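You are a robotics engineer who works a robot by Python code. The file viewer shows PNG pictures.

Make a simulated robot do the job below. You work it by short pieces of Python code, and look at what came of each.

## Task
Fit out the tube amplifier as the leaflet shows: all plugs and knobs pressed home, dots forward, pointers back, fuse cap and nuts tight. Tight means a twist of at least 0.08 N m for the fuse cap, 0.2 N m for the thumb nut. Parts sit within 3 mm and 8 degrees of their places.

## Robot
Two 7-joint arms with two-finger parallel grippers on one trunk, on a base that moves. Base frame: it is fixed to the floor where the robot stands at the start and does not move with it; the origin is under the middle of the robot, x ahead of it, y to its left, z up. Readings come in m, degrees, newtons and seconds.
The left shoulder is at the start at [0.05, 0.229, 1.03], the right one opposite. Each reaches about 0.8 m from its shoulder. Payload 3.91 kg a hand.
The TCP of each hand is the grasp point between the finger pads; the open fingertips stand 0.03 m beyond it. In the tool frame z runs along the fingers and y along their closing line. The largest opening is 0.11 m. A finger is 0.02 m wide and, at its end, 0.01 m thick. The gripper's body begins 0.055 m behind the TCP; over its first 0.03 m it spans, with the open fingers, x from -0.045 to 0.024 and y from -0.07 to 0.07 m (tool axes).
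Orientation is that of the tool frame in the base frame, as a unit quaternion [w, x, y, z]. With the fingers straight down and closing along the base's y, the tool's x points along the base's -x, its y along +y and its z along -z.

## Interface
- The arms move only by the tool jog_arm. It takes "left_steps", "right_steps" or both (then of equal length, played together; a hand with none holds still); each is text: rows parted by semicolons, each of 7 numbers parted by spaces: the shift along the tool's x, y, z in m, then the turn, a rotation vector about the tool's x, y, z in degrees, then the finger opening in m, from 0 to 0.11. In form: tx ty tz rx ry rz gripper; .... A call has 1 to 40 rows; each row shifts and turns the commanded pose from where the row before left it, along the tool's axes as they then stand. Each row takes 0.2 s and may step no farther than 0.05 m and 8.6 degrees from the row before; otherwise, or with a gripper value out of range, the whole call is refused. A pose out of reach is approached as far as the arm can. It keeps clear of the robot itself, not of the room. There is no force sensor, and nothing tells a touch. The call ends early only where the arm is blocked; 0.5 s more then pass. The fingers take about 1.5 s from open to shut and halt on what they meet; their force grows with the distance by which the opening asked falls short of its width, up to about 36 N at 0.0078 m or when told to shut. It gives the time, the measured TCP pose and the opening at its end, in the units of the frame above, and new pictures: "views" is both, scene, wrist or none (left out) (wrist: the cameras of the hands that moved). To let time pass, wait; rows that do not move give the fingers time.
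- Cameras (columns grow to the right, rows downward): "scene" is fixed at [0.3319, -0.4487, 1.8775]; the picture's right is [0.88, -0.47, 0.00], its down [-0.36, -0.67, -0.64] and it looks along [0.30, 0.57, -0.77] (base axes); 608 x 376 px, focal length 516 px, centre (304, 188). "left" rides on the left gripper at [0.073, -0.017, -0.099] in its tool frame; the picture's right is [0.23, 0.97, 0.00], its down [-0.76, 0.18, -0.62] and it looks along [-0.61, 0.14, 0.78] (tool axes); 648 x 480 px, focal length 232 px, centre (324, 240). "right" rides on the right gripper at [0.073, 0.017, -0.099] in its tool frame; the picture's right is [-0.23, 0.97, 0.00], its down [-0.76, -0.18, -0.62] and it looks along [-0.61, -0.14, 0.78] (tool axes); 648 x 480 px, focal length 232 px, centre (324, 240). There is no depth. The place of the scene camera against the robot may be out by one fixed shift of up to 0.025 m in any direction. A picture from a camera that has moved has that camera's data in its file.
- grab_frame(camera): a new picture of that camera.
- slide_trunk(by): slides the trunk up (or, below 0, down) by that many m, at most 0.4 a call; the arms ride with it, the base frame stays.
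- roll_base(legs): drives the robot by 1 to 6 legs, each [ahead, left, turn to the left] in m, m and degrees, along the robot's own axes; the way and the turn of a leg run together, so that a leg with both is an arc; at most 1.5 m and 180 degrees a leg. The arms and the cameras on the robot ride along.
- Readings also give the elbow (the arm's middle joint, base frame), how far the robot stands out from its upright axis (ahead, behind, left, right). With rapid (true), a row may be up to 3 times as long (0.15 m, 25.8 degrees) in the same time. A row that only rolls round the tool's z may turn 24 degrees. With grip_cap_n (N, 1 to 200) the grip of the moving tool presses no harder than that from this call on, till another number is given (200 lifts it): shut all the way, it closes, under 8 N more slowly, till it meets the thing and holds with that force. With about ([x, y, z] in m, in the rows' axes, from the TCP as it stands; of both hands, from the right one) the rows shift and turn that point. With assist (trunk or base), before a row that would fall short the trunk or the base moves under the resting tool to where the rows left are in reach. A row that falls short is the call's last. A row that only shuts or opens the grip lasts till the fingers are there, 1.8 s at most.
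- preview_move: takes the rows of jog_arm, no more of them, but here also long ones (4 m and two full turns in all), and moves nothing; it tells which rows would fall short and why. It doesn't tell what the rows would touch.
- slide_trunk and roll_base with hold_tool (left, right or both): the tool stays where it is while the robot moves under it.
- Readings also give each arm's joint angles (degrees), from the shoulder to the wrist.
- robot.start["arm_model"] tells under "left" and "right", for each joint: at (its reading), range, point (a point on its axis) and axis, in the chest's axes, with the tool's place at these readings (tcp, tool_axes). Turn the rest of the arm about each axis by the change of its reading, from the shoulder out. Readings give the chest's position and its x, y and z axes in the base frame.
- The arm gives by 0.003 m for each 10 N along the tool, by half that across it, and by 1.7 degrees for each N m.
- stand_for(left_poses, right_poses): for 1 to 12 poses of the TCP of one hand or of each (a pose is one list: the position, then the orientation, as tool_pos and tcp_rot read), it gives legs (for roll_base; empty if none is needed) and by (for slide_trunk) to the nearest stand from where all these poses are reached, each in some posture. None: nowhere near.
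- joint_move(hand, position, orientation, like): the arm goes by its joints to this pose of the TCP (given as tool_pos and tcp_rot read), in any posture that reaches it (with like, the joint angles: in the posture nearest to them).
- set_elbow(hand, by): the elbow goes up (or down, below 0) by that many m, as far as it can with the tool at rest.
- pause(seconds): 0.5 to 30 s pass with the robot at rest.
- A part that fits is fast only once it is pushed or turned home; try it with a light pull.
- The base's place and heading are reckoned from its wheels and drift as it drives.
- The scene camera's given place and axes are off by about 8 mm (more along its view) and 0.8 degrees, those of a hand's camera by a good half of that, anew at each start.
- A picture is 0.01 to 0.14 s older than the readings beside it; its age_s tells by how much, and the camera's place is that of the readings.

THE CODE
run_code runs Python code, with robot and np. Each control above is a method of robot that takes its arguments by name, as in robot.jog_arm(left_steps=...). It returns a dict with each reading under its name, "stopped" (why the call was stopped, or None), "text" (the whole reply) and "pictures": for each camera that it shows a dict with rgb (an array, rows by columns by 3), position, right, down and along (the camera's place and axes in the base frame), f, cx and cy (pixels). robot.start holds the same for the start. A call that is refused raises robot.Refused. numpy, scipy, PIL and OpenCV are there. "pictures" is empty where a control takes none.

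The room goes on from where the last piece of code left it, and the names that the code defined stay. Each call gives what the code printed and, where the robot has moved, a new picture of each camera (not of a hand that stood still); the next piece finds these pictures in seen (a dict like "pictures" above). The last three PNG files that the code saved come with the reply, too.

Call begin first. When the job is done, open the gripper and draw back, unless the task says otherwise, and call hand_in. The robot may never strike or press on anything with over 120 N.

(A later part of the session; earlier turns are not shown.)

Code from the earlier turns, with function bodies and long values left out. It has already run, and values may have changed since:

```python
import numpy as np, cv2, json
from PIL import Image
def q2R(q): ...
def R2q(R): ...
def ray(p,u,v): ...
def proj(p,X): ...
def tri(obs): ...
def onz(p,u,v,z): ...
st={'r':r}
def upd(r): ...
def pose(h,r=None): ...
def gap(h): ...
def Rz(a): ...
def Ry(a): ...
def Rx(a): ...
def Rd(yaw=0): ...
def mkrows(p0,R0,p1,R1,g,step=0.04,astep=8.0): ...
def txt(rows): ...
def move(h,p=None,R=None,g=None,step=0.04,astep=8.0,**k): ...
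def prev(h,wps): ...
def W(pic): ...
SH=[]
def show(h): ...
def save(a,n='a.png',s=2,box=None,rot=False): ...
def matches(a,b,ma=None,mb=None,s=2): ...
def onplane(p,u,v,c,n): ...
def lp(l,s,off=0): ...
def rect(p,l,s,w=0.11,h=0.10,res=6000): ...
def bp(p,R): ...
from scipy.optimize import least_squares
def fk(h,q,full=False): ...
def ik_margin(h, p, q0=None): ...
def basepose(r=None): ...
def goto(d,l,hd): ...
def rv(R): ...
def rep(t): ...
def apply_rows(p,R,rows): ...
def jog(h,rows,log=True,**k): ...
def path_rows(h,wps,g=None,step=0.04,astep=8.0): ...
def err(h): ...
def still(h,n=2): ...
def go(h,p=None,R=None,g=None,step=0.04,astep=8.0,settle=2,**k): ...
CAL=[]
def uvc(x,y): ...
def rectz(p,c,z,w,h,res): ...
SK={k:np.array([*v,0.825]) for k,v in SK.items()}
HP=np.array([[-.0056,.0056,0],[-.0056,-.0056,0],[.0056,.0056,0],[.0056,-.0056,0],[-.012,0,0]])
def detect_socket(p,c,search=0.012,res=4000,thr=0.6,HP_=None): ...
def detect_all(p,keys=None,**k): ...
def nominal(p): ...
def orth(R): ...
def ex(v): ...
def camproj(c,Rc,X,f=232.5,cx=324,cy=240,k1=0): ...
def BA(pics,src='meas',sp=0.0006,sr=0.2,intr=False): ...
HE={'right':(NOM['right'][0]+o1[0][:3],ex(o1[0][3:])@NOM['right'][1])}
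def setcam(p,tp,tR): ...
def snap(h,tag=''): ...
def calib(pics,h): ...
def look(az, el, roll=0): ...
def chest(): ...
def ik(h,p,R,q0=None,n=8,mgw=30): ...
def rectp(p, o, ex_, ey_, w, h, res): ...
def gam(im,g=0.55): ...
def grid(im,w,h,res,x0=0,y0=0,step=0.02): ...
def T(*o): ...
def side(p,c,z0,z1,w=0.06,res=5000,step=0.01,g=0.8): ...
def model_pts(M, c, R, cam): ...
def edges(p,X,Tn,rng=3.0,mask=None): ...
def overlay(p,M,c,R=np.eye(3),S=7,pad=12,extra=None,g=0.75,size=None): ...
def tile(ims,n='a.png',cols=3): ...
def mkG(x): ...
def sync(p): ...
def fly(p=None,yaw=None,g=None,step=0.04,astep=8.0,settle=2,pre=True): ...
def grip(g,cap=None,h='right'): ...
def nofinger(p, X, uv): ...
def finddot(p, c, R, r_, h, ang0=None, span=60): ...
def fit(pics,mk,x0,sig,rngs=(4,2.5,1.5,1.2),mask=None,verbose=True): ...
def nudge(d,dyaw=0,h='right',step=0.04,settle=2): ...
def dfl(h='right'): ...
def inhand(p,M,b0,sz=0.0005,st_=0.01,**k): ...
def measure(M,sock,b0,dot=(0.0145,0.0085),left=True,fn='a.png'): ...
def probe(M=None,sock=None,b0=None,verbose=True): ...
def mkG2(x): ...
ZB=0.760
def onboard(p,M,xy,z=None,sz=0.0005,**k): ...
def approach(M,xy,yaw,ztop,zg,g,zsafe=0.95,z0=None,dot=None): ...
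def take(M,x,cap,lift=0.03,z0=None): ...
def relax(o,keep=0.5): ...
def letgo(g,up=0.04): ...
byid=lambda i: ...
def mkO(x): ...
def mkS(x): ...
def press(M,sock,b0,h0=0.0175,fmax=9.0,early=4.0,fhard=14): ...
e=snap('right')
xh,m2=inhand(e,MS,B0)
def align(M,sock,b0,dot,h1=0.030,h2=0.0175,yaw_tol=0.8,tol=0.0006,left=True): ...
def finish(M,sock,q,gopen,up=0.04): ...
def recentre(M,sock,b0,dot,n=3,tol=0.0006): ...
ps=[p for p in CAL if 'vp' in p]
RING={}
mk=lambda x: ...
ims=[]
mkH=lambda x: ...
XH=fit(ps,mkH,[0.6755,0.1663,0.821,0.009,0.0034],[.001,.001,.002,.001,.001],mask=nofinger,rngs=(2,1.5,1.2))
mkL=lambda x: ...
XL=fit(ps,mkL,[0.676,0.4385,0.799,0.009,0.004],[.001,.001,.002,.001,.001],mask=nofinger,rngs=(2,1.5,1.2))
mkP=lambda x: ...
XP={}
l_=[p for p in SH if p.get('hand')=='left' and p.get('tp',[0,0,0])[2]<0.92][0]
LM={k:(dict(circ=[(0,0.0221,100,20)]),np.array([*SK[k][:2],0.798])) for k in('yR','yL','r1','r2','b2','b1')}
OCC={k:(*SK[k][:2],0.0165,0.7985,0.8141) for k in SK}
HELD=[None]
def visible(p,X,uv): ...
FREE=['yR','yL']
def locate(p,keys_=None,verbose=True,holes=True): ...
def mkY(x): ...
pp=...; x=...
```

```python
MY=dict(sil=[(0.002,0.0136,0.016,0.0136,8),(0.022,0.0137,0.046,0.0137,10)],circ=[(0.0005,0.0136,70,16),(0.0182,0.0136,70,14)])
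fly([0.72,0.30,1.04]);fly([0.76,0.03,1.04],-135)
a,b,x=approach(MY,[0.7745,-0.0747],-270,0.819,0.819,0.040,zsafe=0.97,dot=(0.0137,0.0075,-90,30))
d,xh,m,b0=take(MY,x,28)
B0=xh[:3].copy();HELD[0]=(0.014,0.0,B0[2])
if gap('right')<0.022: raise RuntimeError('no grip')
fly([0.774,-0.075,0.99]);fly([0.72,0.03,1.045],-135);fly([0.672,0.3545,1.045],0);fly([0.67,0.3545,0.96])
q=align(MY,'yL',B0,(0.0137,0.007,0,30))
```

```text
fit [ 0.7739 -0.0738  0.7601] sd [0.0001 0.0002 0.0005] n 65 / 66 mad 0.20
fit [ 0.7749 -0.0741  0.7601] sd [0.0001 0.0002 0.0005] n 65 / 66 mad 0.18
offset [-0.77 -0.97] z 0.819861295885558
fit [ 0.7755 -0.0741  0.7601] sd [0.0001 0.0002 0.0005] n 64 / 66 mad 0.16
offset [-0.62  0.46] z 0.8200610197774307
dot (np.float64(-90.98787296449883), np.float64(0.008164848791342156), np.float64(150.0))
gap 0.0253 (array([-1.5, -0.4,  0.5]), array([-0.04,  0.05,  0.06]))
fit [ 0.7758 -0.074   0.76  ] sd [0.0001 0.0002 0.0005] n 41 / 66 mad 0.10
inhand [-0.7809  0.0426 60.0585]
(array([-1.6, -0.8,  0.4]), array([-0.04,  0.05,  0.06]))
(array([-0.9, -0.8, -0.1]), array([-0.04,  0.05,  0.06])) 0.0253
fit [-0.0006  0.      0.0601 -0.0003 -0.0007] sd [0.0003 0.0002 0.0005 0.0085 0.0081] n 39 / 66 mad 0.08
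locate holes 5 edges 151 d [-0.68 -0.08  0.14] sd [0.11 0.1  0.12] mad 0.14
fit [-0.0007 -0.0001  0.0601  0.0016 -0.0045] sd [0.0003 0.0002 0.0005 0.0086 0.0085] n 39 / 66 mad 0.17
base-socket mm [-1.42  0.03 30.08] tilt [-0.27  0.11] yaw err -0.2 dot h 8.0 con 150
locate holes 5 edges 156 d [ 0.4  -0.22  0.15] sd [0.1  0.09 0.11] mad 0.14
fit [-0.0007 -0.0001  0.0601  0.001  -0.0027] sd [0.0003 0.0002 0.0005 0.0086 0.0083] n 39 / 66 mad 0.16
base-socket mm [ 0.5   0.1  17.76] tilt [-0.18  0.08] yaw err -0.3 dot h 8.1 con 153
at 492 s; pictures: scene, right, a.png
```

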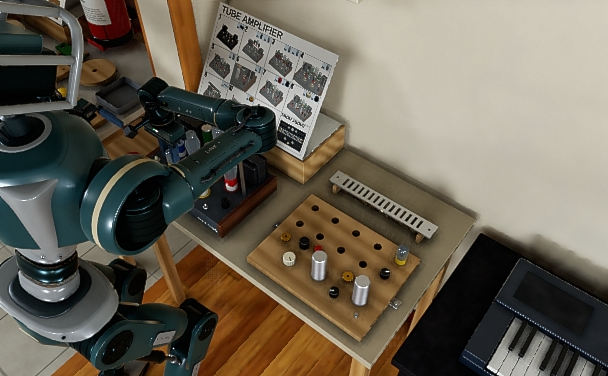

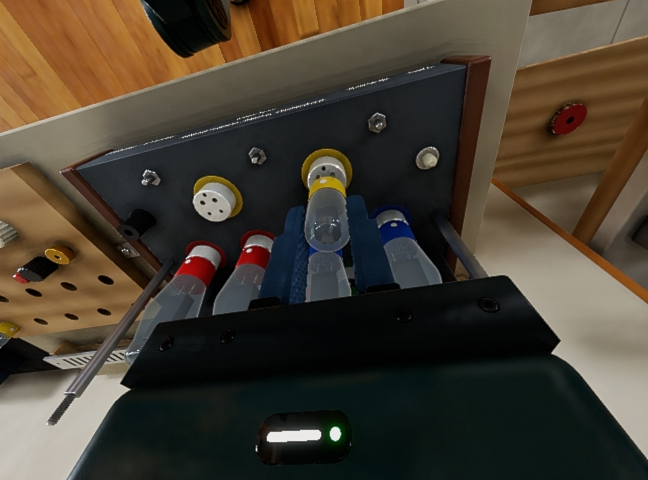

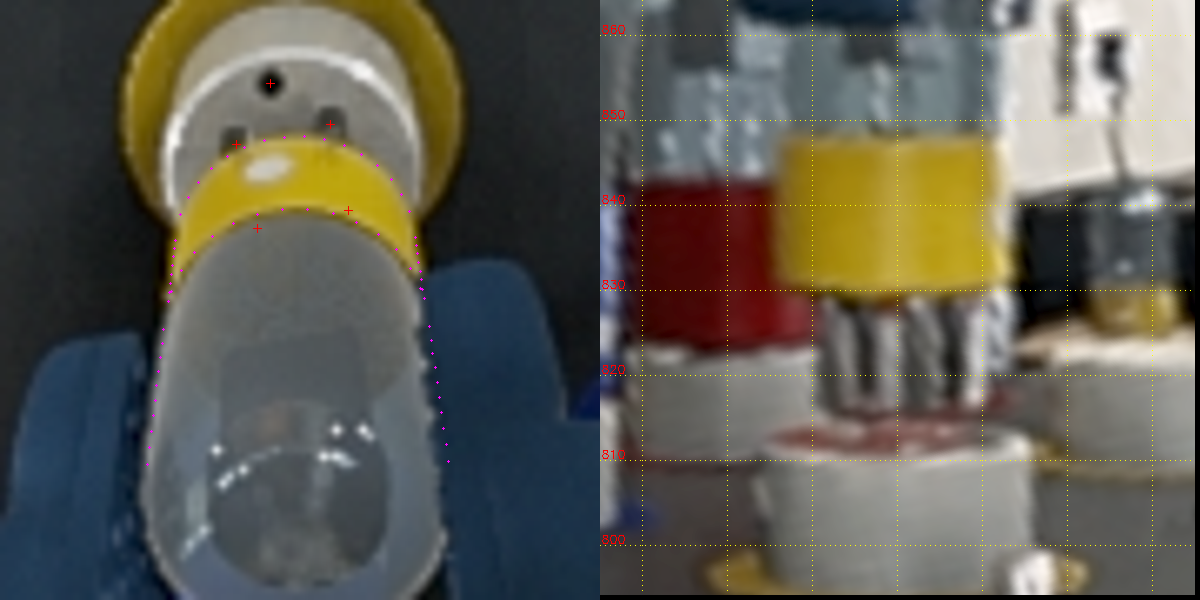

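```python
FREE=['yR']
o,ok=finish(MY,'yL',q,0.035,up=0.05);HELD[0]=None
if ok:
    OCC['yLt']=(*SK['yL'][:2],0.014,0.814,0.872)
    import shutil;shutil.copy('a.png','b.png')
    fly([0.67,0.35,1.03]);fly([0.74,0.0,1.03],-90)
    a,b,x=approach(MY,[0.8415,-0.2785],-90,0.819,0.819,0.040,zsafe=0.92,dot=(0.0137,0.0075,90,30))
    d,xh,m,b0=take(MY,x,28)
    B0=xh[:3].copy();HELD[0]=(0.014,0.0,B0[2])
    if gap('right')<0.022: raise RuntimeError('no grip')
    fly([0.83,-0.27,0.95]);fly([0.72,0.03,1.045],-45);fly([0.67,0.2505,1.045],0);fly([0.67,0.2505,0.96])
    q=align(MY,'yR',B0,(0.0137,0.007,0,30))
```

```text
give [ 0.6 -0.1 -0.1] rot [-0.05  0.28  0.03] gap 0.0253 | h(rigid) 10.4 base [ 0.5 -0.  10.8] inhand [-0.6 -0.  59.6] tilt [0. 0.]
give [ 0.6 -0.2 -0. ] rot [-0.07  0.27  0.02] gap 0.0253 | h(rigid) 7.5 base [ 0.6 -0.2  7.4] inhand [-0.7 -0.1 60.2] tilt [0.1 0.1]
give [ 0.6 -0.3 -0.4] rot [-0.07  0.3   0.03] gap 0.0253 | h(rigid) 4.1 base [ 0.7 -0.4  3.8] inhand [-0.8 -0.1 60.4] tilt [0.1 0.1]
give [ 0.6 -0.1  0.3] rot [-0.08  0.29  0.04] gap 0.0253 | h(rigid) 1.8 base [ 0.4 -0.3  2. ] inhand [-0.5 -0.2 59.8] tilt [0.2 0.2]
give [-0.  -0.1  2.2] rot [0.01 0.18 0.03] gap 0.0253 | h(rigid) 0.7 base [-1.6 -0.2  0.3] inhand [ 0.9 -0.2 60.4] tilt [ 0.2 -0. ]
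give [ 0.  -0.1  5.1] rot [-0.07  0.19  0.02] gap 0.0253 | h(rigid) 0.6 base [-1.5 -0.2  0.3] inhand [ 0.9 -0.2 60.4] tilt [0.2 0.1]
give [ 0.  -0.   8.1] rot [-0.08  0.17  0.  ] gap 0.0253 | h(rigid) 0.6 base [-1.5 -0.2  0.4] inhand [ 0.9 -0.2 60.3] tilt [0.2 0. ]
give [-0.   0.  11.2] rot [-0.09  0.14 -0.04] gap 0.0253 | h(rigid) 0.7 base [-1.6 -0.1  0.4] inhand [ 1.  -0.2 60.4] tilt [0.1 0.1]
True
pull: give [ 0.1 -0.1 -2. ] rot [-0.01  0.25  0.01] gap 0.0253 | h(rigid) 0.7 base [-1.5 -0.2  0.2] inhand [ 0.9 -0.2 60.5] tilt [0.3 0. ]
give [-0. -0.  5.] rot [-0.07  0.18  0.01] gap 0.0253 | h(rigid) 0.6 base [-1.5 -0.2  0.3] inhand [ 0.9 -0.2 60.4] tilt [0.2 0. ]
fit [0.6712 0.3547 0.8133] sd [0.0005 0.0001 0.0015] n 58 / 66 mad 0.25
seat [-1.0388  0.2037 -0.7921]
fit [ 0.841  -0.2786  0.7601] sd [0.0001 0.0002 0.0005] n 64 / 66 mad 0.20
fit [ 0.8407 -0.2791  0.7601] sd [0.0001 0.0002 0.0005] n 65 / 66 mad 0.19
offset [0.64 1.77] z 0.819500328043099
fit [ 0.8413 -0.2791  0.76  ] sd [0.0001 0.0002 0.0005] n 65 / 66 mad 0.19
offset [-0.4  -0.64] z 0.8202282755980126
dot (np.float64(92.21789509485495), np.float64(0.00871785511219807), np.float64(167.0))
gap 0.0258 (array([ 0.3,  0.2, -0.3]), array([ 0.  , -0.01,  0.03]))
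fit [ 0.8413 -0.2792  0.76  ] sd [0.0001 0.0002 0.0005] n 40 / 66 mad 0.10
inhand [-0.3374 -0.1924 60.2287]
(array([ 0.9, -1.6, -1.6]), array([ 0.  , -0.01,  0.03]))
(array([ 0.6, -1.8, -1.3]), array([ 0.  , -0.01,  0.03])) 0.0258
fit [-0.0002 -0.0001  0.0602  0.0017  0.0022] sd [0.0003 0.0002 0.0005 0.0086 0.0082] n 41 / 66 mad 0.13
locate holes 0 edges 141 d [-0.08  0.11  0.  ] sd [0.12 0.12 0.12] mad 0.13
fit [-0.0002 -0.0002  0.0601 -0.0007  0.0031] sd [0.0003 0.0002 0.0005 0.0082 0.0081] n 41 / 66 mad 0.07
base-socket mm [-0.65 -0.6  29.97] tilt [ 0.36 -0.05] yaw err 0.7 dot h 7.8 con 196
locate holes 0 edges 141 d [ 0.02 -0.62 -0.11] sd [0.11 0.1  0.12] mad 0.13
fit [-0.0002 -0.0001  0.0601 -0.001   0.0042] sd [0.0003 0.0002 0.0005 0.0082 0.0082] n 41 / 66 mad 0.09
base-socket mm [ 0.57  0.78 17.83] tilt [ 0.52 -0.11] yaw err 0.8 dot h 7.9 con 185
locate holes 0 edges 141 d [-0.15 -0.34  0.3 ] sd [0.11 0.11 0.11] mad 0.13
fit [-0.0002 -0.0001  0.0601 -0.0011  0.0043] sd [0.0003 0.0002 0.0005 0.0082 0.0082] n 41 / 66 mad 0.08
base-socket mm [-0.27  0.19 17.89] tilt [ 0.53 -0.09] yaw err 0.9 dot h 8.0 con 188
at 527 s; pictures: scene, right, b.png, a.png
```

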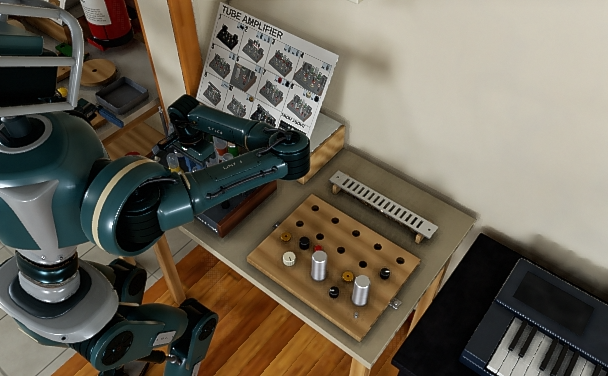

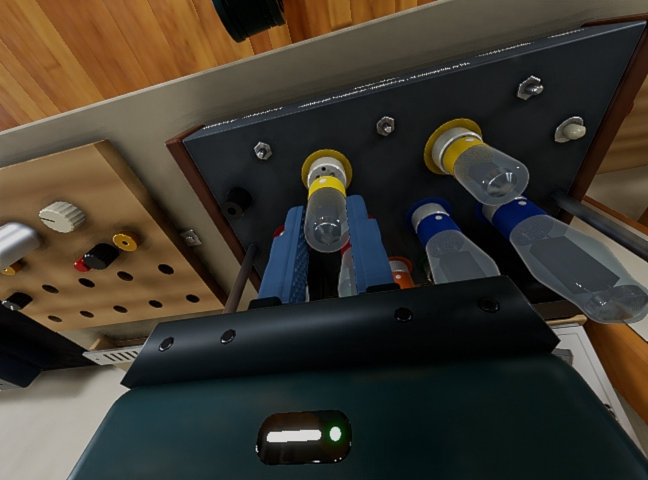

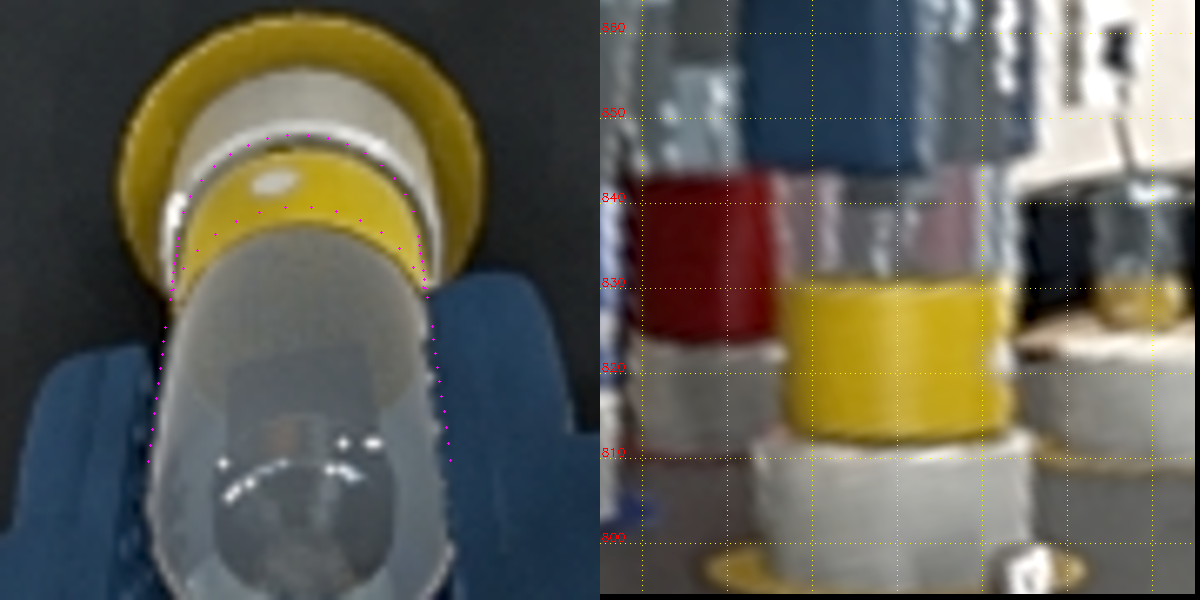

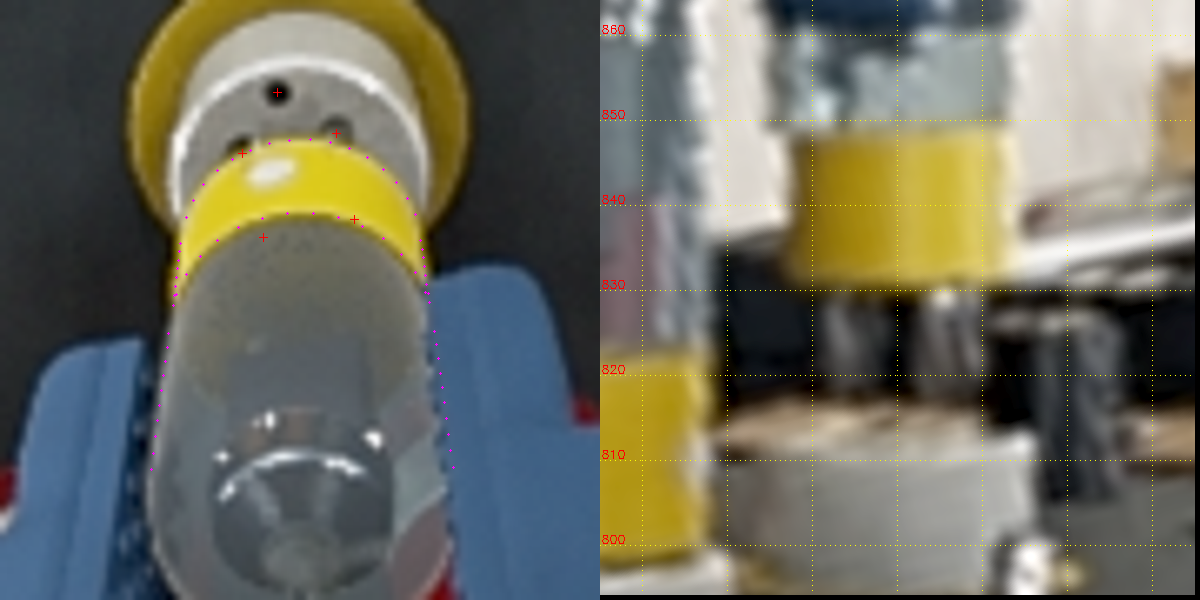

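```python
FREE=[]
o,ok=finish(MY,'yR',q,0.035,up=0.05);HELD[0]=None
if ok:
    OCC['yRt']=(*SK['yR'][:2],0.014,0.814,0.872)
ims=[]
for i in (56,57,58,59,60,61,81,82,83,85,116):
    for c in ((0.6806,-0.1413),):
        ims.append(side(SH[i],c,0.745,0.85,0.05,3800,step=0,g=1.1))
tile(ims,'b.png',6)
```

```text
give [-0.2 -0.4 -0.5] rot [-0.14 -0.48 -0.03] gap 0.0258 | h(rigid) 10.0 base [-0.1 -0.4 10.7] inhand [ 0.1 -0.  59.4] tilt [-0.   0.1]
give [-0.  -0.4  0.3] rot [-0.19 -0.53 -0.07] gap 0.0258 | h(rigid) 7.8 base [ 0.1 -0.4  8.4] inhand [ 0.  -0.1 59.5] tilt [-0.1  0.2]
give [-0.1 -0.4 -0.9] rot [-0.18 -0.5  -0.05] gap 0.0258 | h(rigid) 3.6 base [ 0.1 -0.5  4. ] inhand [-0.  -0.1 59.7] tilt [-0.   0.2]
give [-0.2 -0.8 -0.9] rot [ 0.14 -0.55 -0.01] gap 0.0258 | h(rigid) 0.6 base [-0.1 -0.6  1.3] inhand [ 0.1 -0.1 59.4] tilt [-0.1 -0.1]
give [ 0.1 -0.3  1.2] rot [ 0.06 -0.53 -0.05] gap 0.0258 | h(rigid) -0.3 base [-1.2 -0.2 -0.3] inhand [ 1.5 -0.2 60.2] tilt [-0.2 -0.1]
give [ 0.  -0.3  4.2] rot [ 0.07 -0.61 -0.05] gap 0.0258 | h(rigid) -0.3 base [-0.9 -0.2 -1. ] inhand [ 1.3 -0.1 60.8] tilt [-0.3 -0.1]
give [ 0.  -0.3  7.2] rot [ 0.08 -0.65 -0.04] gap 0.0258 | h(rigid) -0.3 base [-0.5 -0.1 -1.9] inhand [ 0.9 -0.1 61.7] tilt [-0.3  0. ]
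give [ 0.1 -0.1 10.3] rot [-0.06 -0.59 -0.06] gap 0.0258 | h(rigid) -0.2 base [-1.2 -0.3 -0.3] inhand [ 1.5 -0.4 60.1] tilt [-0.3 -0. ]
True
pull: give [ 0.1 -0.3 -2. ] rot [ 0.04 -0.6  -0.05] gap 0.0258 | h(rigid) -0.3 base [-1.1 -0.2 -0.5] inhand [ 1.5 -0.2 60.3] tilt [-0.3 -0.1]
give [ 0.  -0.2  5. ] rot [-0.01 -0.69 -0.05] gap 0.0258 | h(rigid) -0.3 base [-0.9 -0.2 -1. ] inhand [ 1.3 -0.2 60.7] tilt [-0.4 -0. ]
fit [0.671  0.2509 0.8133] sd [0.0005 0.0001 0.0015] n 56 / 66 mad 0.18
seat [-0.9913  0.3228 -0.8736]
at 540 s; pictures: scene, right, a.png, b.png
```

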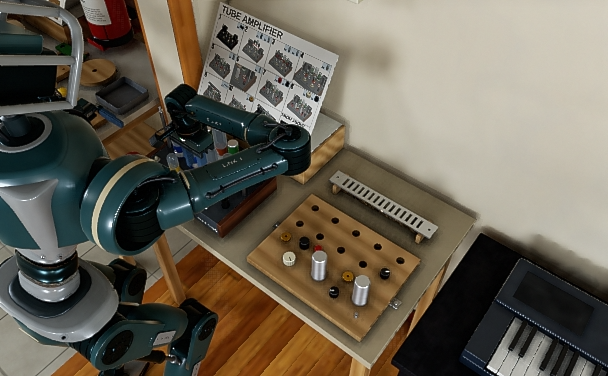

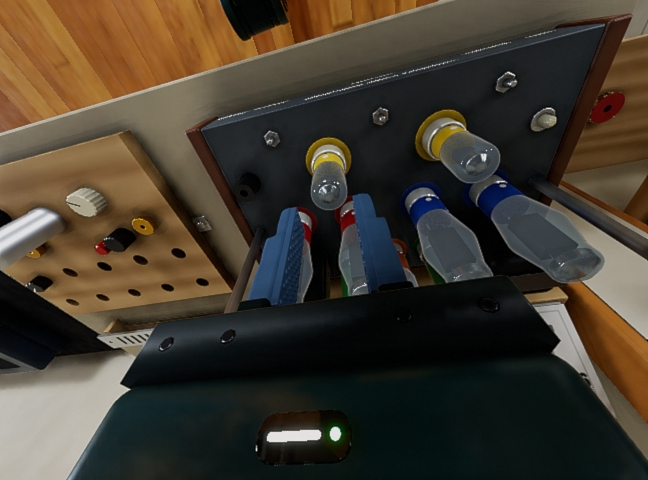

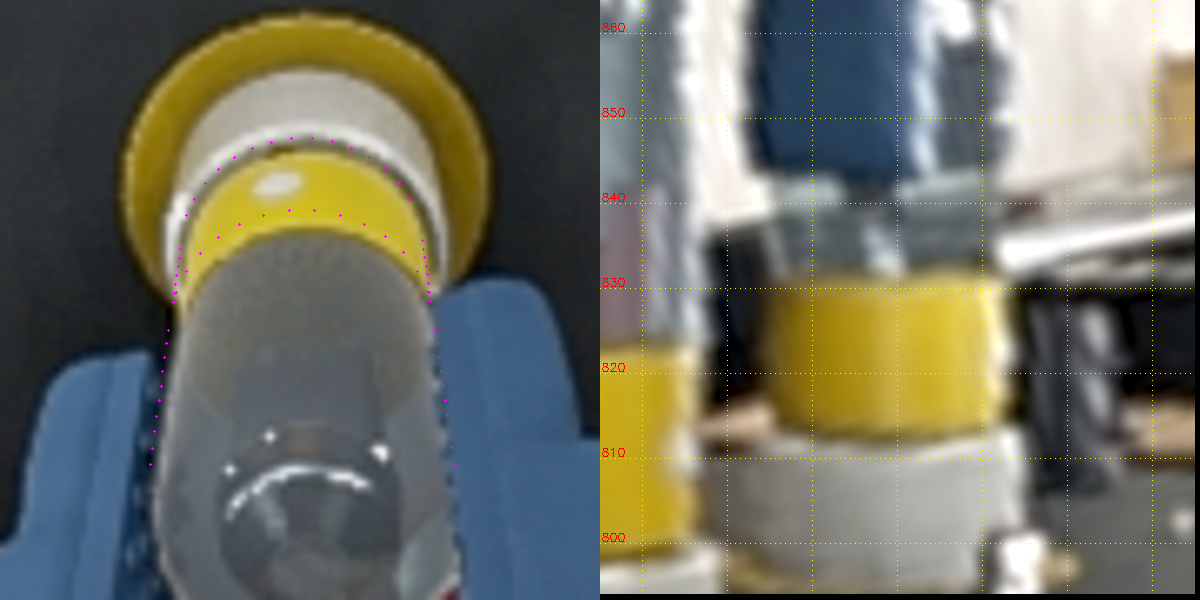

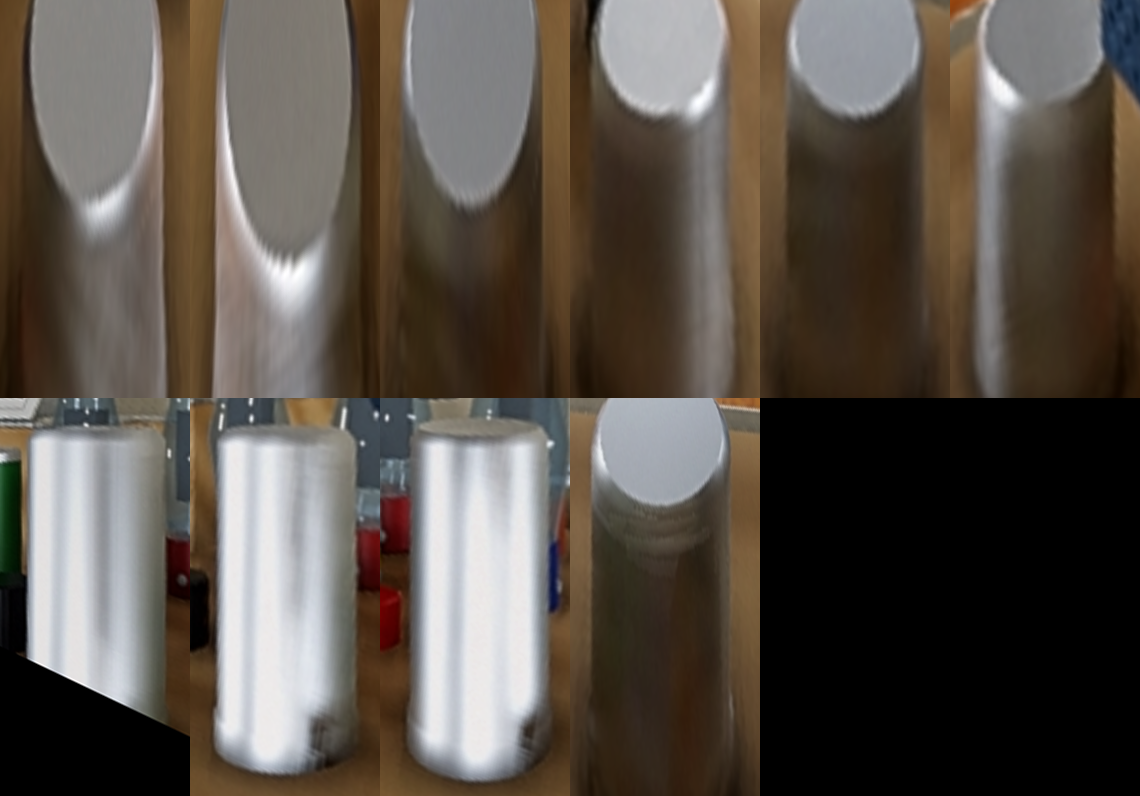

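```python
def mkC(x): return dict(sil=[(0.016,x[3],0.074,x[3],12),(0.001,x[5],0.007,x[5],3)],circ=[(x[6],x[4],180,28),(0.0005,x[5],70,10)]),np.array(x[:3]),np.eye(3)
XC={}
for nm,c,ids in(('L',(0.6806,-0.1413),(56,57,58,59,60,61,82,83,85)),('R',(0.6873,-0.2596),(57,58,59,60,61,82,83,84))):
    pp=[SH[i] for i in ids]
    XC[nm]=x=fit(pp,mkC,[*c,ZB,0.0177,0.0157,0.0187,0.081],[.002,.002,.0003,.001,.001,.001,.002],mask=nofinger,rngs=(2.5,1.5,1.2))
tile([overlay(p,*mkC(x),size=380) for p in pp],'b.png',4)
```

```text
fit [ 0.681  -0.1421  0.7599  0.0181  0.0161  0.0185  0.0829] sd [0.0001 0.0001 0.0002 0.0001 0.0001 0.0001 0.0002] n 535 / 612 mad 0.40
fit [ 0.6876 -0.259   0.7599  0.018   0.0164  0.0185  0.0824] sd [0.0001 0.0001 0.0002 0.0001 0.0001 0.0001 0.0002] n 496 / 544 mad 0.39
at 540 s; pictures: b.png
```

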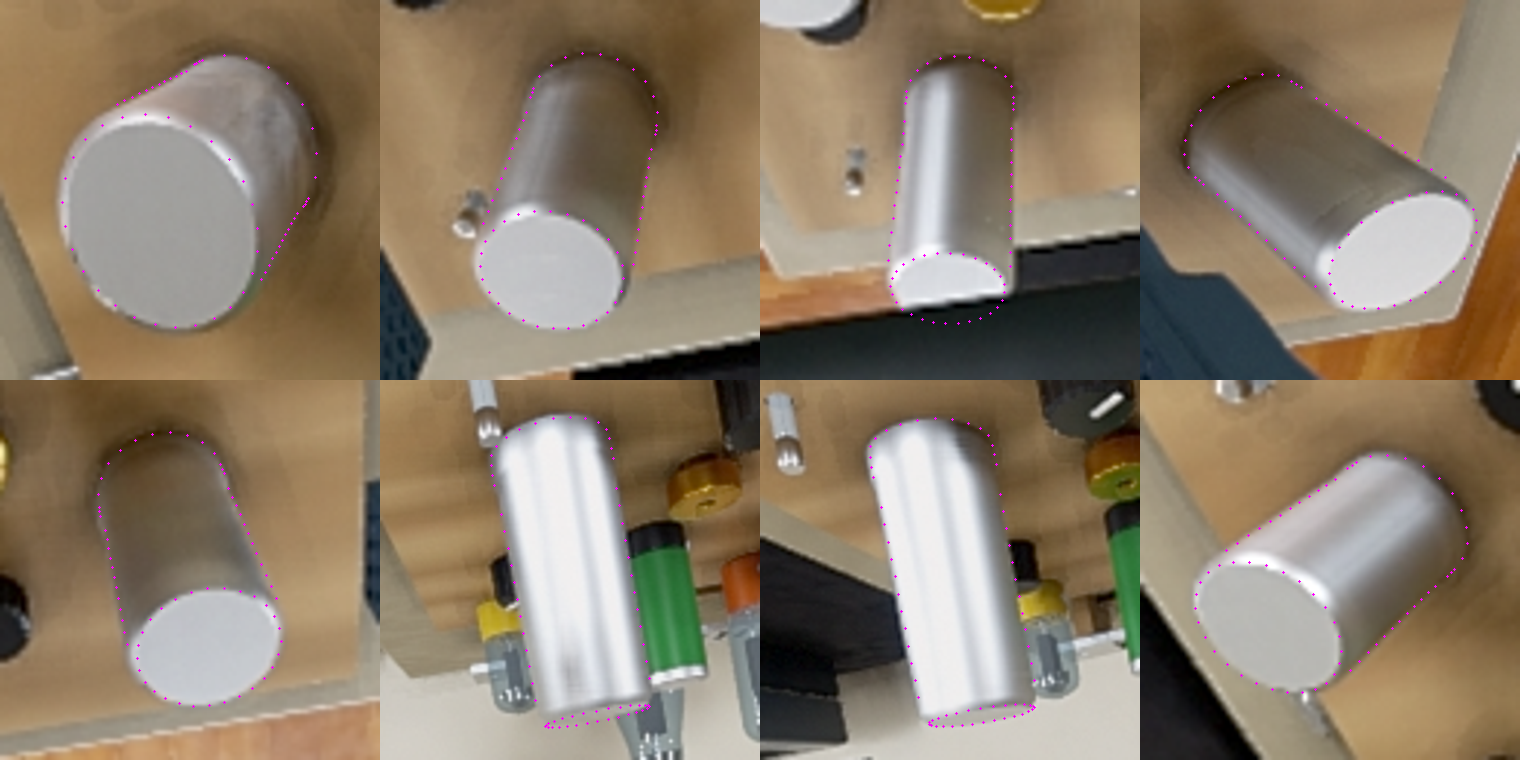

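```python
MC=dict(sil=[(0.016,0.018,0.074,0.018,14),(0.001,0.0187,0.007,0.0187,3)],circ=[(0.082,0.0157,70,12),(0.0812,0.0168,60,12,180),(0.0005,0.0187,70,14)])
fly([0.67,0.25,1.03]);fly([0.69,0.0,1.03],-90)
a,b,x=approach(MC,[0.681,-0.142],-90,0.843,0.846,0.050,zsafe=0.95)
d,xh,m,b0=take(MC,x,28,lift=0.04)
B0=xh[:3].copy();HELD[0]=(0.019,0.0,B0[2])
if gap('right')<0.03: raise RuntimeError('no grip')
fly([0.681,-0.142,0.98]);fly([0.68,0.03,1.06],-45);fly([0.67,0.3545,1.06],0);fly([0.67,0.3545,0.985])
e=snap('right');locate(e);xh,m2=inhand(e,MC,B0);sync(e);l_=snap('left')
tile([overlay(b,MC,x,pad=20,size=500),overlay(d,*m,pad=20,size=500),overlay(e,*m2,pad=20,size=500),side(l_,SK['yL'],0.85,0.99,0.07,3570)],cols=4)
```

```text
fit [ 0.6808 -0.1434  0.7601] sd [0.0005 0.0007 0.0005] n 11 / 72 mad 0.49
fit [ 0.6818 -0.1435  0.76  ] sd [0.0005 0.0008 0.0005] n 11 / 72 mad 0.68
offset [1.22 0.71] z 0.8445943988416562
fit [ 0.6823 -0.1435  0.76  ] sd [0.0004 0.0007 0.0005] n 14 / 72 mad 0.76
offset [0.29 0.73] z 0.8451478692242267
gap 0.0 (array([ 0.4, -0.3,  0.6]), array([ 0.03,  0.02, -0.01]))
fit [ 0.6827 -0.1441  0.76  ] sd [0.0006 0.0006 0.0005] n 4 / 72 mad 0.48
inhand [ 0.0909  0.8736 85.1465]
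(array([ 0.1,  0.3, -1.2]), array([ 0.03,  0.02, -0.01]))
(array([-0.8,  0.3,  1. ]), array([ 0.03,  0.02, -0.01])) 0.0
fit [-0.0001  0.0008  0.0851 -0.0009  0.0009] sd [0.0009 0.0006 0.0005 0.0085 0.0087] n 11 / 72 mad 0.49
Traceback (most recent call last):
  File "code68", line 7, in <module>
    if gap('right')<0.03: raise RuntimeError('no grip')
                          ^^^^^^^^^^^^^^^^^^^^^^^^^^^^^
RuntimeError: no grip
at 555 s; pictures: scene, right
```

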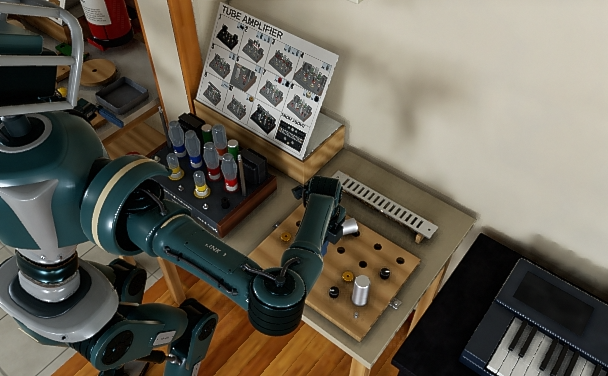

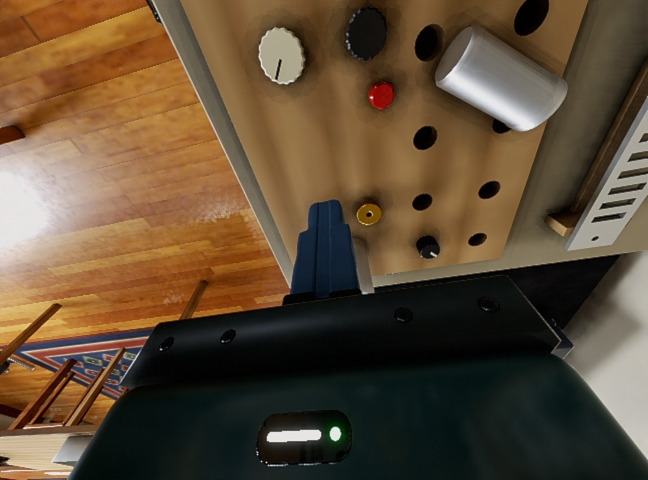

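```python
HELD[0]=None
print(st['r']['text'])
for p in SH[-8:]:
    if p['hand']=='right':
        c,C=chest();pts=fk('right',p['q'],True)[2]
        print(p['id'],p['tp'].round(3),p['q'],'elbow',(C@pts[3]+c).round(3),'wrist',(C@pts[5]+c).round(3),p['gap'])
tile([p['rgb'] for p in SH[-7:] if p['hand']=='right'][:6],'a.png',2)
```

```text
time: 555.0
left_tool_pos: [0.3317, 0.7245, 0.9083]
left_tcp_rot: [0.535, 0.377, 0.699, -0.289]
left_finger_gap: 0.1103
left_joint angles: [94.2, 86.0, -132.0, 117.2, -10.5, 49.2, 59.1]
left_elbow: [-0.0147, 0.8844, 1.1282]
right_tool_pos: [0.6835, 0.1325, 0.8861]
right_tcp_rot: [-0.001, 0.55, 0.835, -0.001]
right_finger_gap: 0.0
right_joint angles: [82.0, 99.2, -95.4, 116.4, -94.8, 77.7, -64.9]
right_elbow: [0.4751, -0.0714, 1.1402]
right joints allow a turn about the tool's z of: [230.0, -100.0]
trunk travel left (down, up): [-0.359, 0.144]
robot x, y, heading: [0.1849, 0.379, 30.7]
stands out: [0.374, 0.295, 0.599, 0.594]
chest position: [0.1833, 0.3791, 1.1378]
chest axes: [[0.8593, 0.5115, 0.0], [-0.5115, 0.8593, 0.0], [0.0, 0.0, 1.0]]
318 [0.671 0.251 0.873] [83.7, 30.9, -98.2, 119.0, -100.3, 83.0, -83.2] elbow [ 0.688 -0.045  1.105] wrist [0.672 0.252 1.063] 0.0343
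319 [0.672 0.25  0.922] [88.4, 31.7, -93.6, 120.8, -93.4, 87.1, -83.2] elbow [ 0.689 -0.049  1.129] wrist [0.672 0.251 1.111] 0.0343
320 [ 0.682 -0.142  0.95 ] [90.8, 100.8, -90.8, 118.2, -89.9, 89.8, -64.6] elbow [ 0.401 -0.253  1.137] wrist [ 0.681 -0.143  1.137] 0.0497
321 [ 0.68  -0.14   0.886] [83.9, 99.0, -97.1, 117.0, -95.1, 78.2, -63.6] elbow [ 0.411 -0.252  1.138] wrist [ 0.682 -0.14   1.074] 0.0497
322 [ 0.681 -0.145  0.844] [79.7, 97.0, -101.0, 114.5, -97.9, 70.4, -63.8] elbow [ 0.421 -0.252  1.137] wrist [ 0.682 -0.143  1.033] 0.0497
323 [ 0.682 -0.145  0.846] [79.8, 96.8, -100.9, 114.2, -97.8, 70.4, -63.9] elbow [ 0.422 -0.252  1.137] wrist [ 0.683 -0.144  1.034] 0.0497
324 [ 0.682 -0.145  0.846] [79.7, 96.8, -100.9, 114.2, -97.8, 70.4, -63.9] elbow [ 0.422 -0.252  1.137] wrist [ 0.683 -0.144  1.033] 0.0
325 [ 0.681 -0.144  0.886] [82.0, 99.2, -95.4, 116.4, -94.8, 77.7, -64.9] elbow [ 0.41  -0.252  1.14 ] wrist [ 0.683 -0.144  1.074] 0.0
at 555 s; pictures: a.png
```

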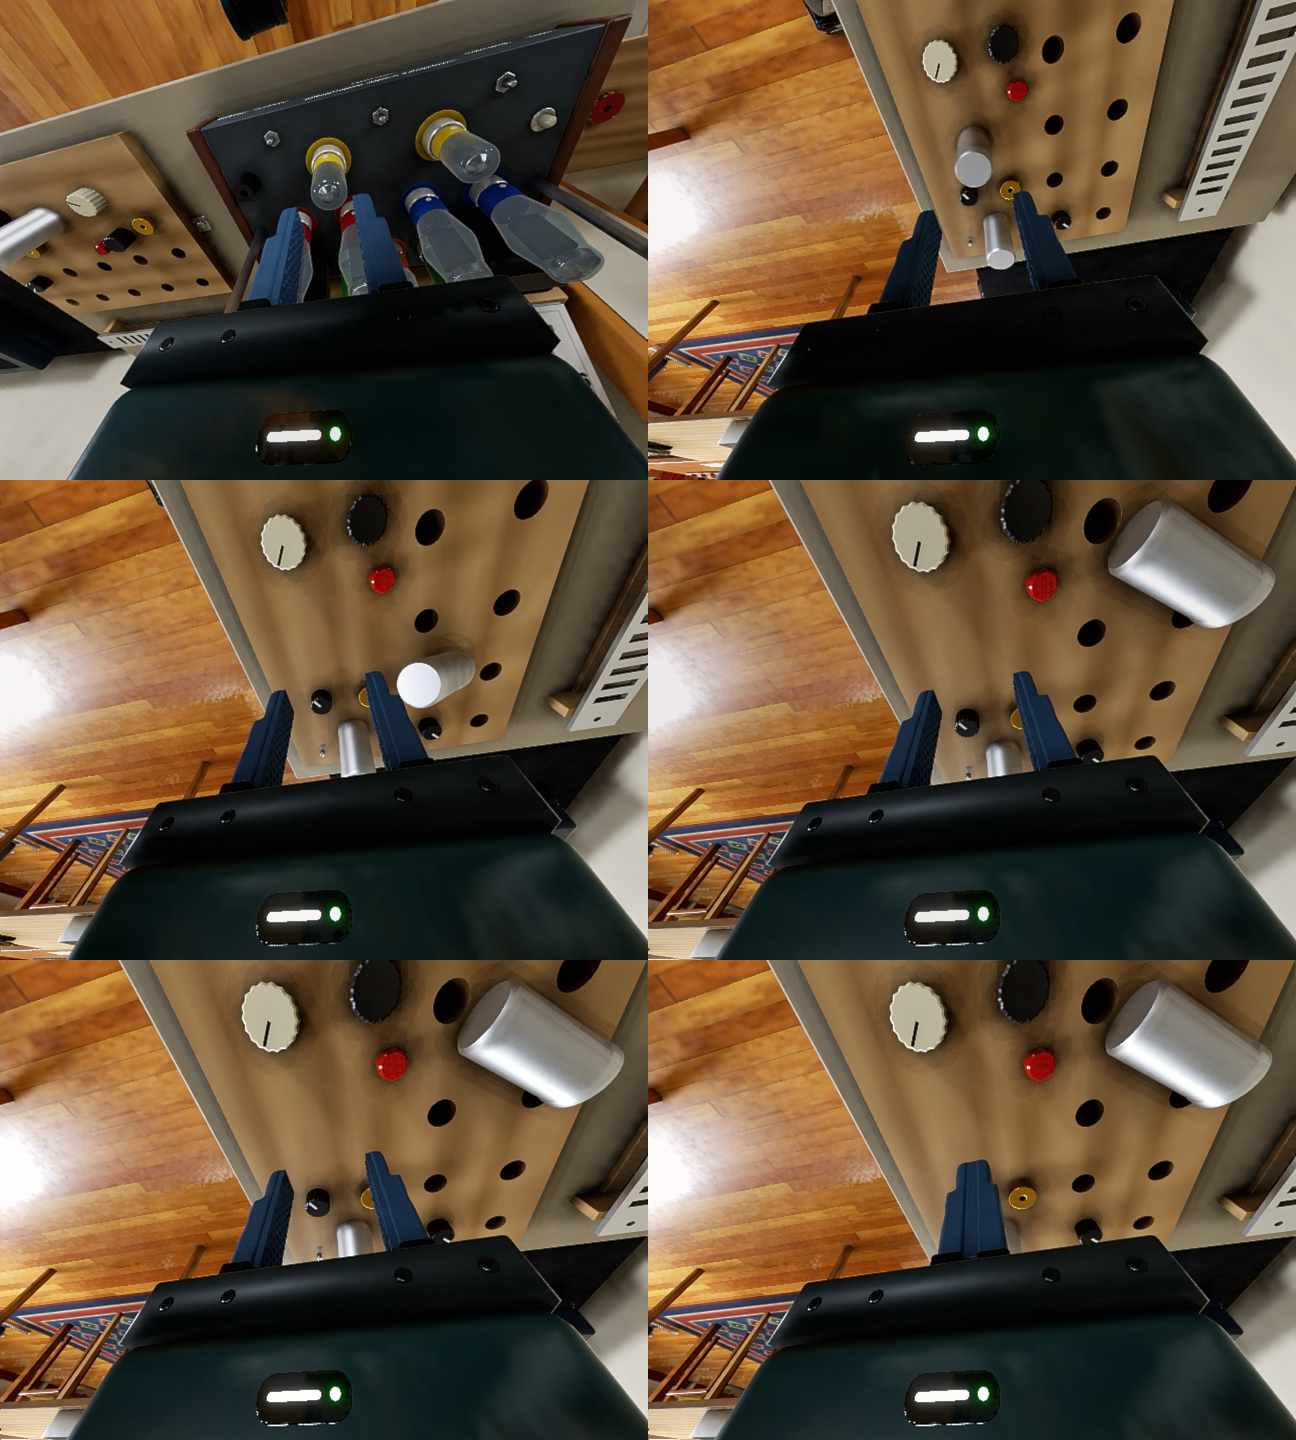

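```python
p0_,p1_=SH[320],SH[321]
x=onboard(p0_,MC,[0.681,-0.142]);print('before',x,p0_['vp'],p0_['age_s'],p1_['age_s'])
print('base in 321',onz(p1_,462,184,0.765),'top',onz(p1_,419,205,0.835))
p=SH[325]
print('top end',onz(p,456,55,0.778),'open end',onz(p,546,105,0.778))
print('others: canR',onboard(SH[320],MC,[0.6876,-0.259]))
tile([overlay(p0_,MC,x,pad=25,size=600),np.array(Image.fromarray(p1_['rgb']).crop((360,130,510,280)).resize((600,600),Image.BICUBIC))])
```

```text
fit [ 0.6804 -0.1421  0.7602] sd [0.0002 0.0002 0.0005] n 69 / 72 mad 0.45
before [ 0.6804 -0.1421  0.7602] [ 0.6813 -0.1416  0.949 ] 0.028 0.03
base in 321 [ 0.8085 -0.1916  0.765 ] top [ 0.745  -0.1605  0.835 ]
top end [ 0.786  -0.0835  0.778 ] open end [ 0.8575 -0.1308  0.778 ]
fit [ 0.6875 -0.2594  0.7602] sd [0.0002 0.0005 0.0005] n 68 / 72 mad 0.21
others: canR [ 0.6875 -0.2594  0.7602]
at 555 s; pictures: a.png
```

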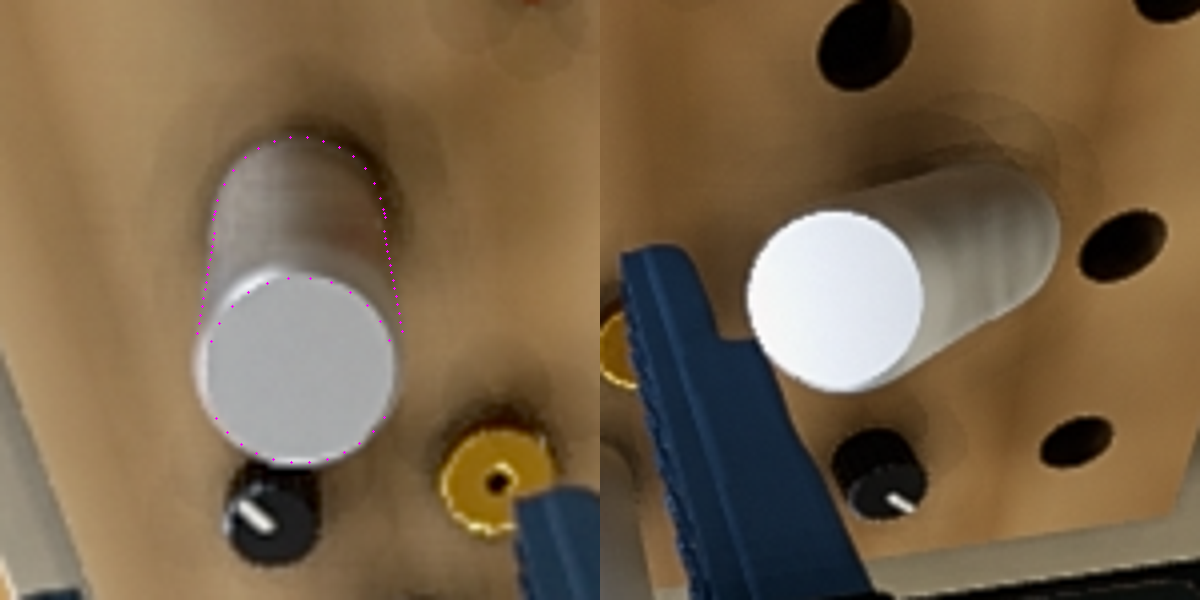

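```python
fly([0.70,-0.13,0.96],step=0.015,g=0.07)
CP=[]
for p,yaw in(([0.80,-0.10,0.93],-90),([0.81,-0.10,0.93],-25),([0.80,-0.10,0.93],-200)):
    fly(p,yaw,step=0.015);a=snap('right');sync(a);CP.append(a)
def axR(az,el):
    # part z (open end -> top) toward azimuth az, elevation el
    return Rz(az)@Ry(90-el)
ML=dict(sil=[(0.014,0.018,0.076,0.018,16),(0.001,0.0187,0.007,0.0187,3)],circ=[(0.082,0.0160,70,12),(0.0,0.0187,70,12)])
def mkLy(x):
    R=axR(x[3],x[4]);return ML,np.array(x[:3])-R[:,2]*0.041,R
x=fit(CP,mkLy,[0.8218,-0.107,0.7783,146.5,0],[.004,.004,.002,5,2],mask=nofinger,rngs=(5,3,2,1.2));XLY=x
tile([overlay(p,*mkLy(x),size=480) for p in CP])
```

```text
fit [  0.8172  -0.1074   0.7778 145.3361  -1.1917] sd [0.0001 0.0001 0.0003 0.2072 0.5359] n 179 / 186 mad 0.22
at 567 s; pictures: scene, right, a.png
```

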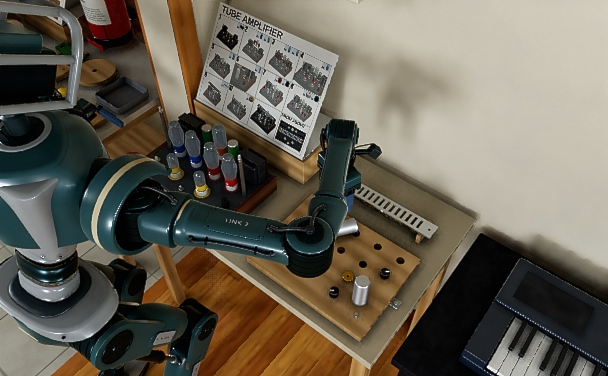

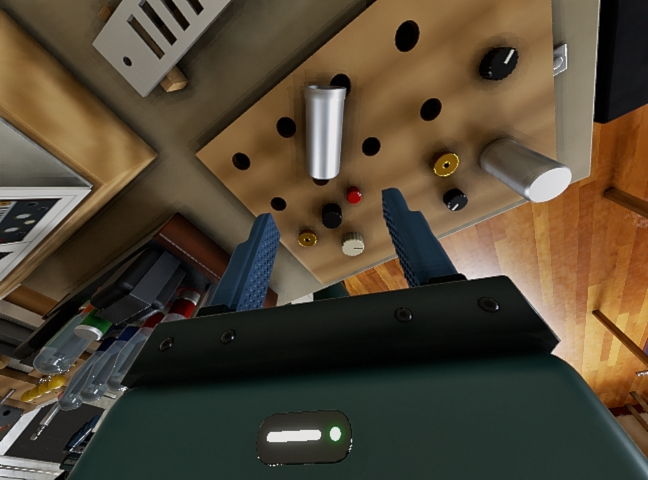

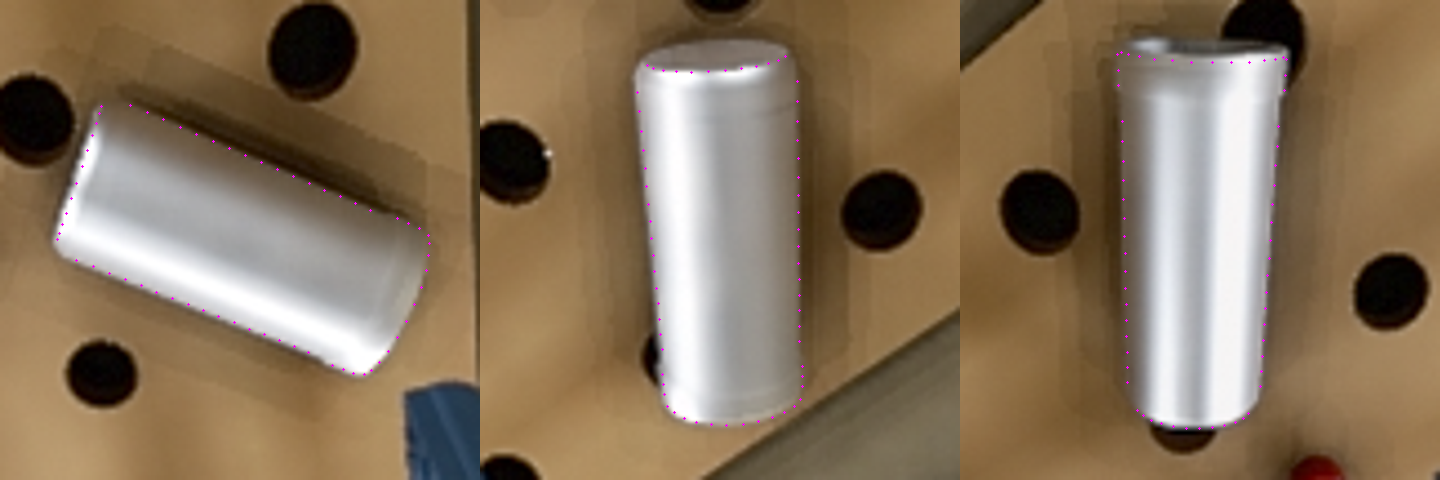

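```python
az=XLY[3]-180
Rg=look(az,-50,180);Pc=XLY[:3]+axR(XLY[3],0)[:,2]*0.021;Tg=Pc-0.0195*Rg[:,2];print(Tg,Rg[:,2],Rg[:,0])
Rs=look(az,-40,0)
wps=[(Tg+[0,0,0.10],Rg),(Tg,Rg),(Tg+[0,0,0.13],Rg),(Tg+[0,0,0.13],look(az,-45,90)),(Tg+[0,0,0.13],Rs),(Tg+[0,0,0.04],Rs)]
print(prev('right',wps))
wps2=[(Tg+[0,0,0.10],Rg),(Tg,Rg),(Tg+[0,0,0.13],Rg),(Tg+[0,0,0.13],look(az,-45,-90)),(Tg+[0,0,0.13],Rs),(Tg+[0,0,0.04],Rs)]
print(prev('right',wps2))
go('right',Tg+[0,0,0.10],Rg,step=0.015,astep=5)
a=snap('right');sync(a)
go('right',Tg+[0,0,0.05],Rg,step=0.008)
a=snap('right');sync(a)
x=fit([a],mkLy,XLY,[.002,.002,.0005,2,0.5],mask=nofinger);show('right')
tile([overlay(a,*mkLy(x),size=600,pad=30)])
```

```text
[ 0.7896 -0.0883  0.7927] [ 0.5287 -0.3656 -0.766 ] [ 0.6301 -0.4357  0.6428]
every row is in reach
right hand would fall short: row 5, 6 (row 5: joint 5, 7 at its end (1 is at the shoulder); short by 0.002 m and 72.0 degrees; another posture of the arm reaches the last pose; with assist the robot looks for a place from which the rows are in reach)
fit [  0.8174  -0.1074   0.7782 144.9423  -1.2219] sd [0.0002 0.0001 0.0004 0.2987 0.4594] n 62 / 62 mad 0.20
right [ 0.7884 -0.0883  0.8437] z [ 0.5269 -0.3715 -0.7644] x [ 0.629  -0.4344  0.6447] gap 0.0701 J [73.2, 78.6, -102.4, 120.8, -151.2, 72.5, 104.1]
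at 571 s; pictures: scene, right, a.png
```

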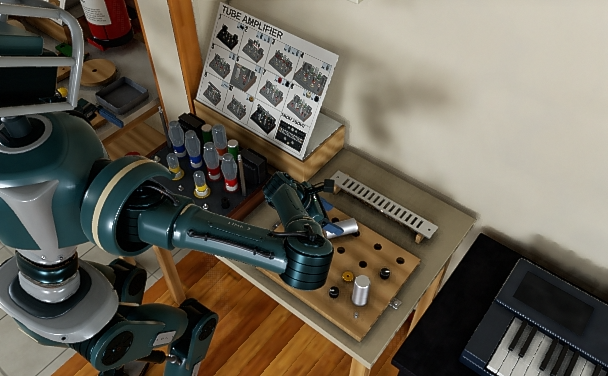

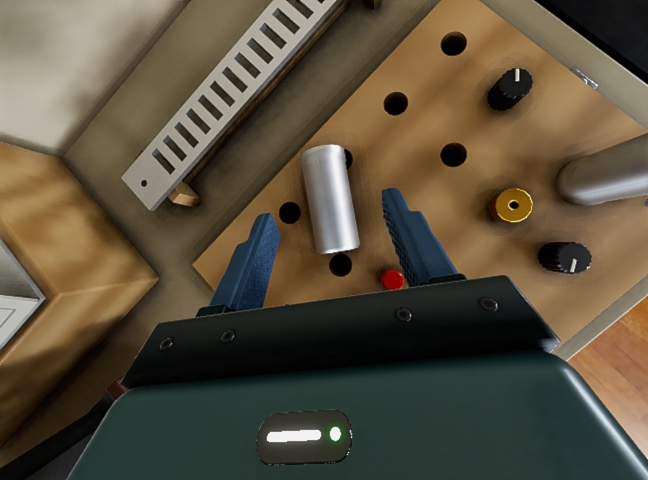

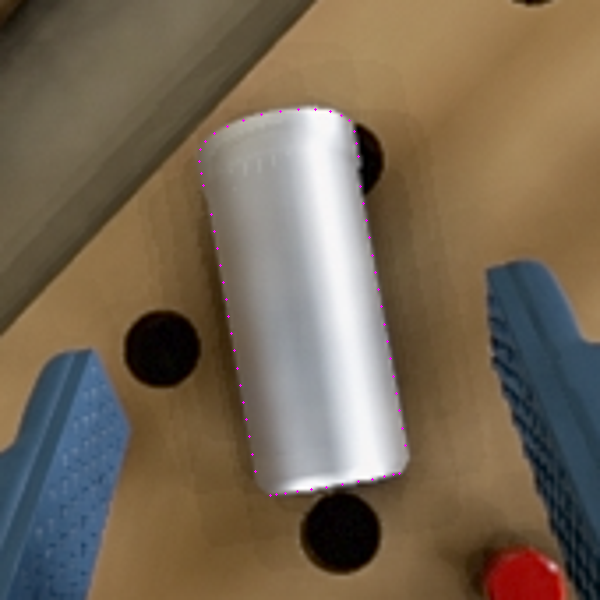

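```python
go('right',Tg+[0,0,0.015],Rg,step=0.006);a=snap('right');sync(a)
go('right',Tg,Rg,step=0.003);a=snap('right');sync(a)
x=fit([a],mkLy,XLY,[.002,.002,.0005,2,0.5],mask=nofinger);print(a['vp']-Tg)
print(grip(0.044));print(grip(0.0,20),dfl())
b=snap('right');x=fit([b],mkLy,XLY,[.002,.002,.0005,2,0.5],mask=nofinger)
M_,c_,R_=mkLy(x);CH=b['vR'].T@(c_-b['vp']);RH=b['vR'].T@R_;print(CH,RH[:,2])
if gap('right')>0.03:
    nudge([0,0,0.02],step=0.004);nudge([0,0,0.11],step=0.015)
c=snap('right');print(gap('right'))
tile([overlay(b,*mkLy(x),size=600,pad=30),overlay(c,ML,c['vp']+c['vR']@CH,c['vR']@RH,size=600,pad=30)])
```

```text
fit [  0.8178  -0.1072   0.7782 145.0789  -1.0549] sd [0.0001 0.0001 0.0003 0.2513 0.4186] n 62 / 62 mad 0.19
[-0.0002  0.0011 -0.    ]
0.0437
0.0368 (array([-0.7, -0.4, -0.8]), array([-0.03, -0.09, -0.  ]))
fit [  0.8183  -0.107    0.7781 145.782   -1.1711] sd [0.0001 0.0001 0.0003 0.3808 0.431 ] n 49 / 62 mad 0.23
[ 0.0498 -0.0004  0.0589] [-0.7792  0.0052 -0.6268]
0.0368
at 582 s; pictures: scene, right, a.png
```

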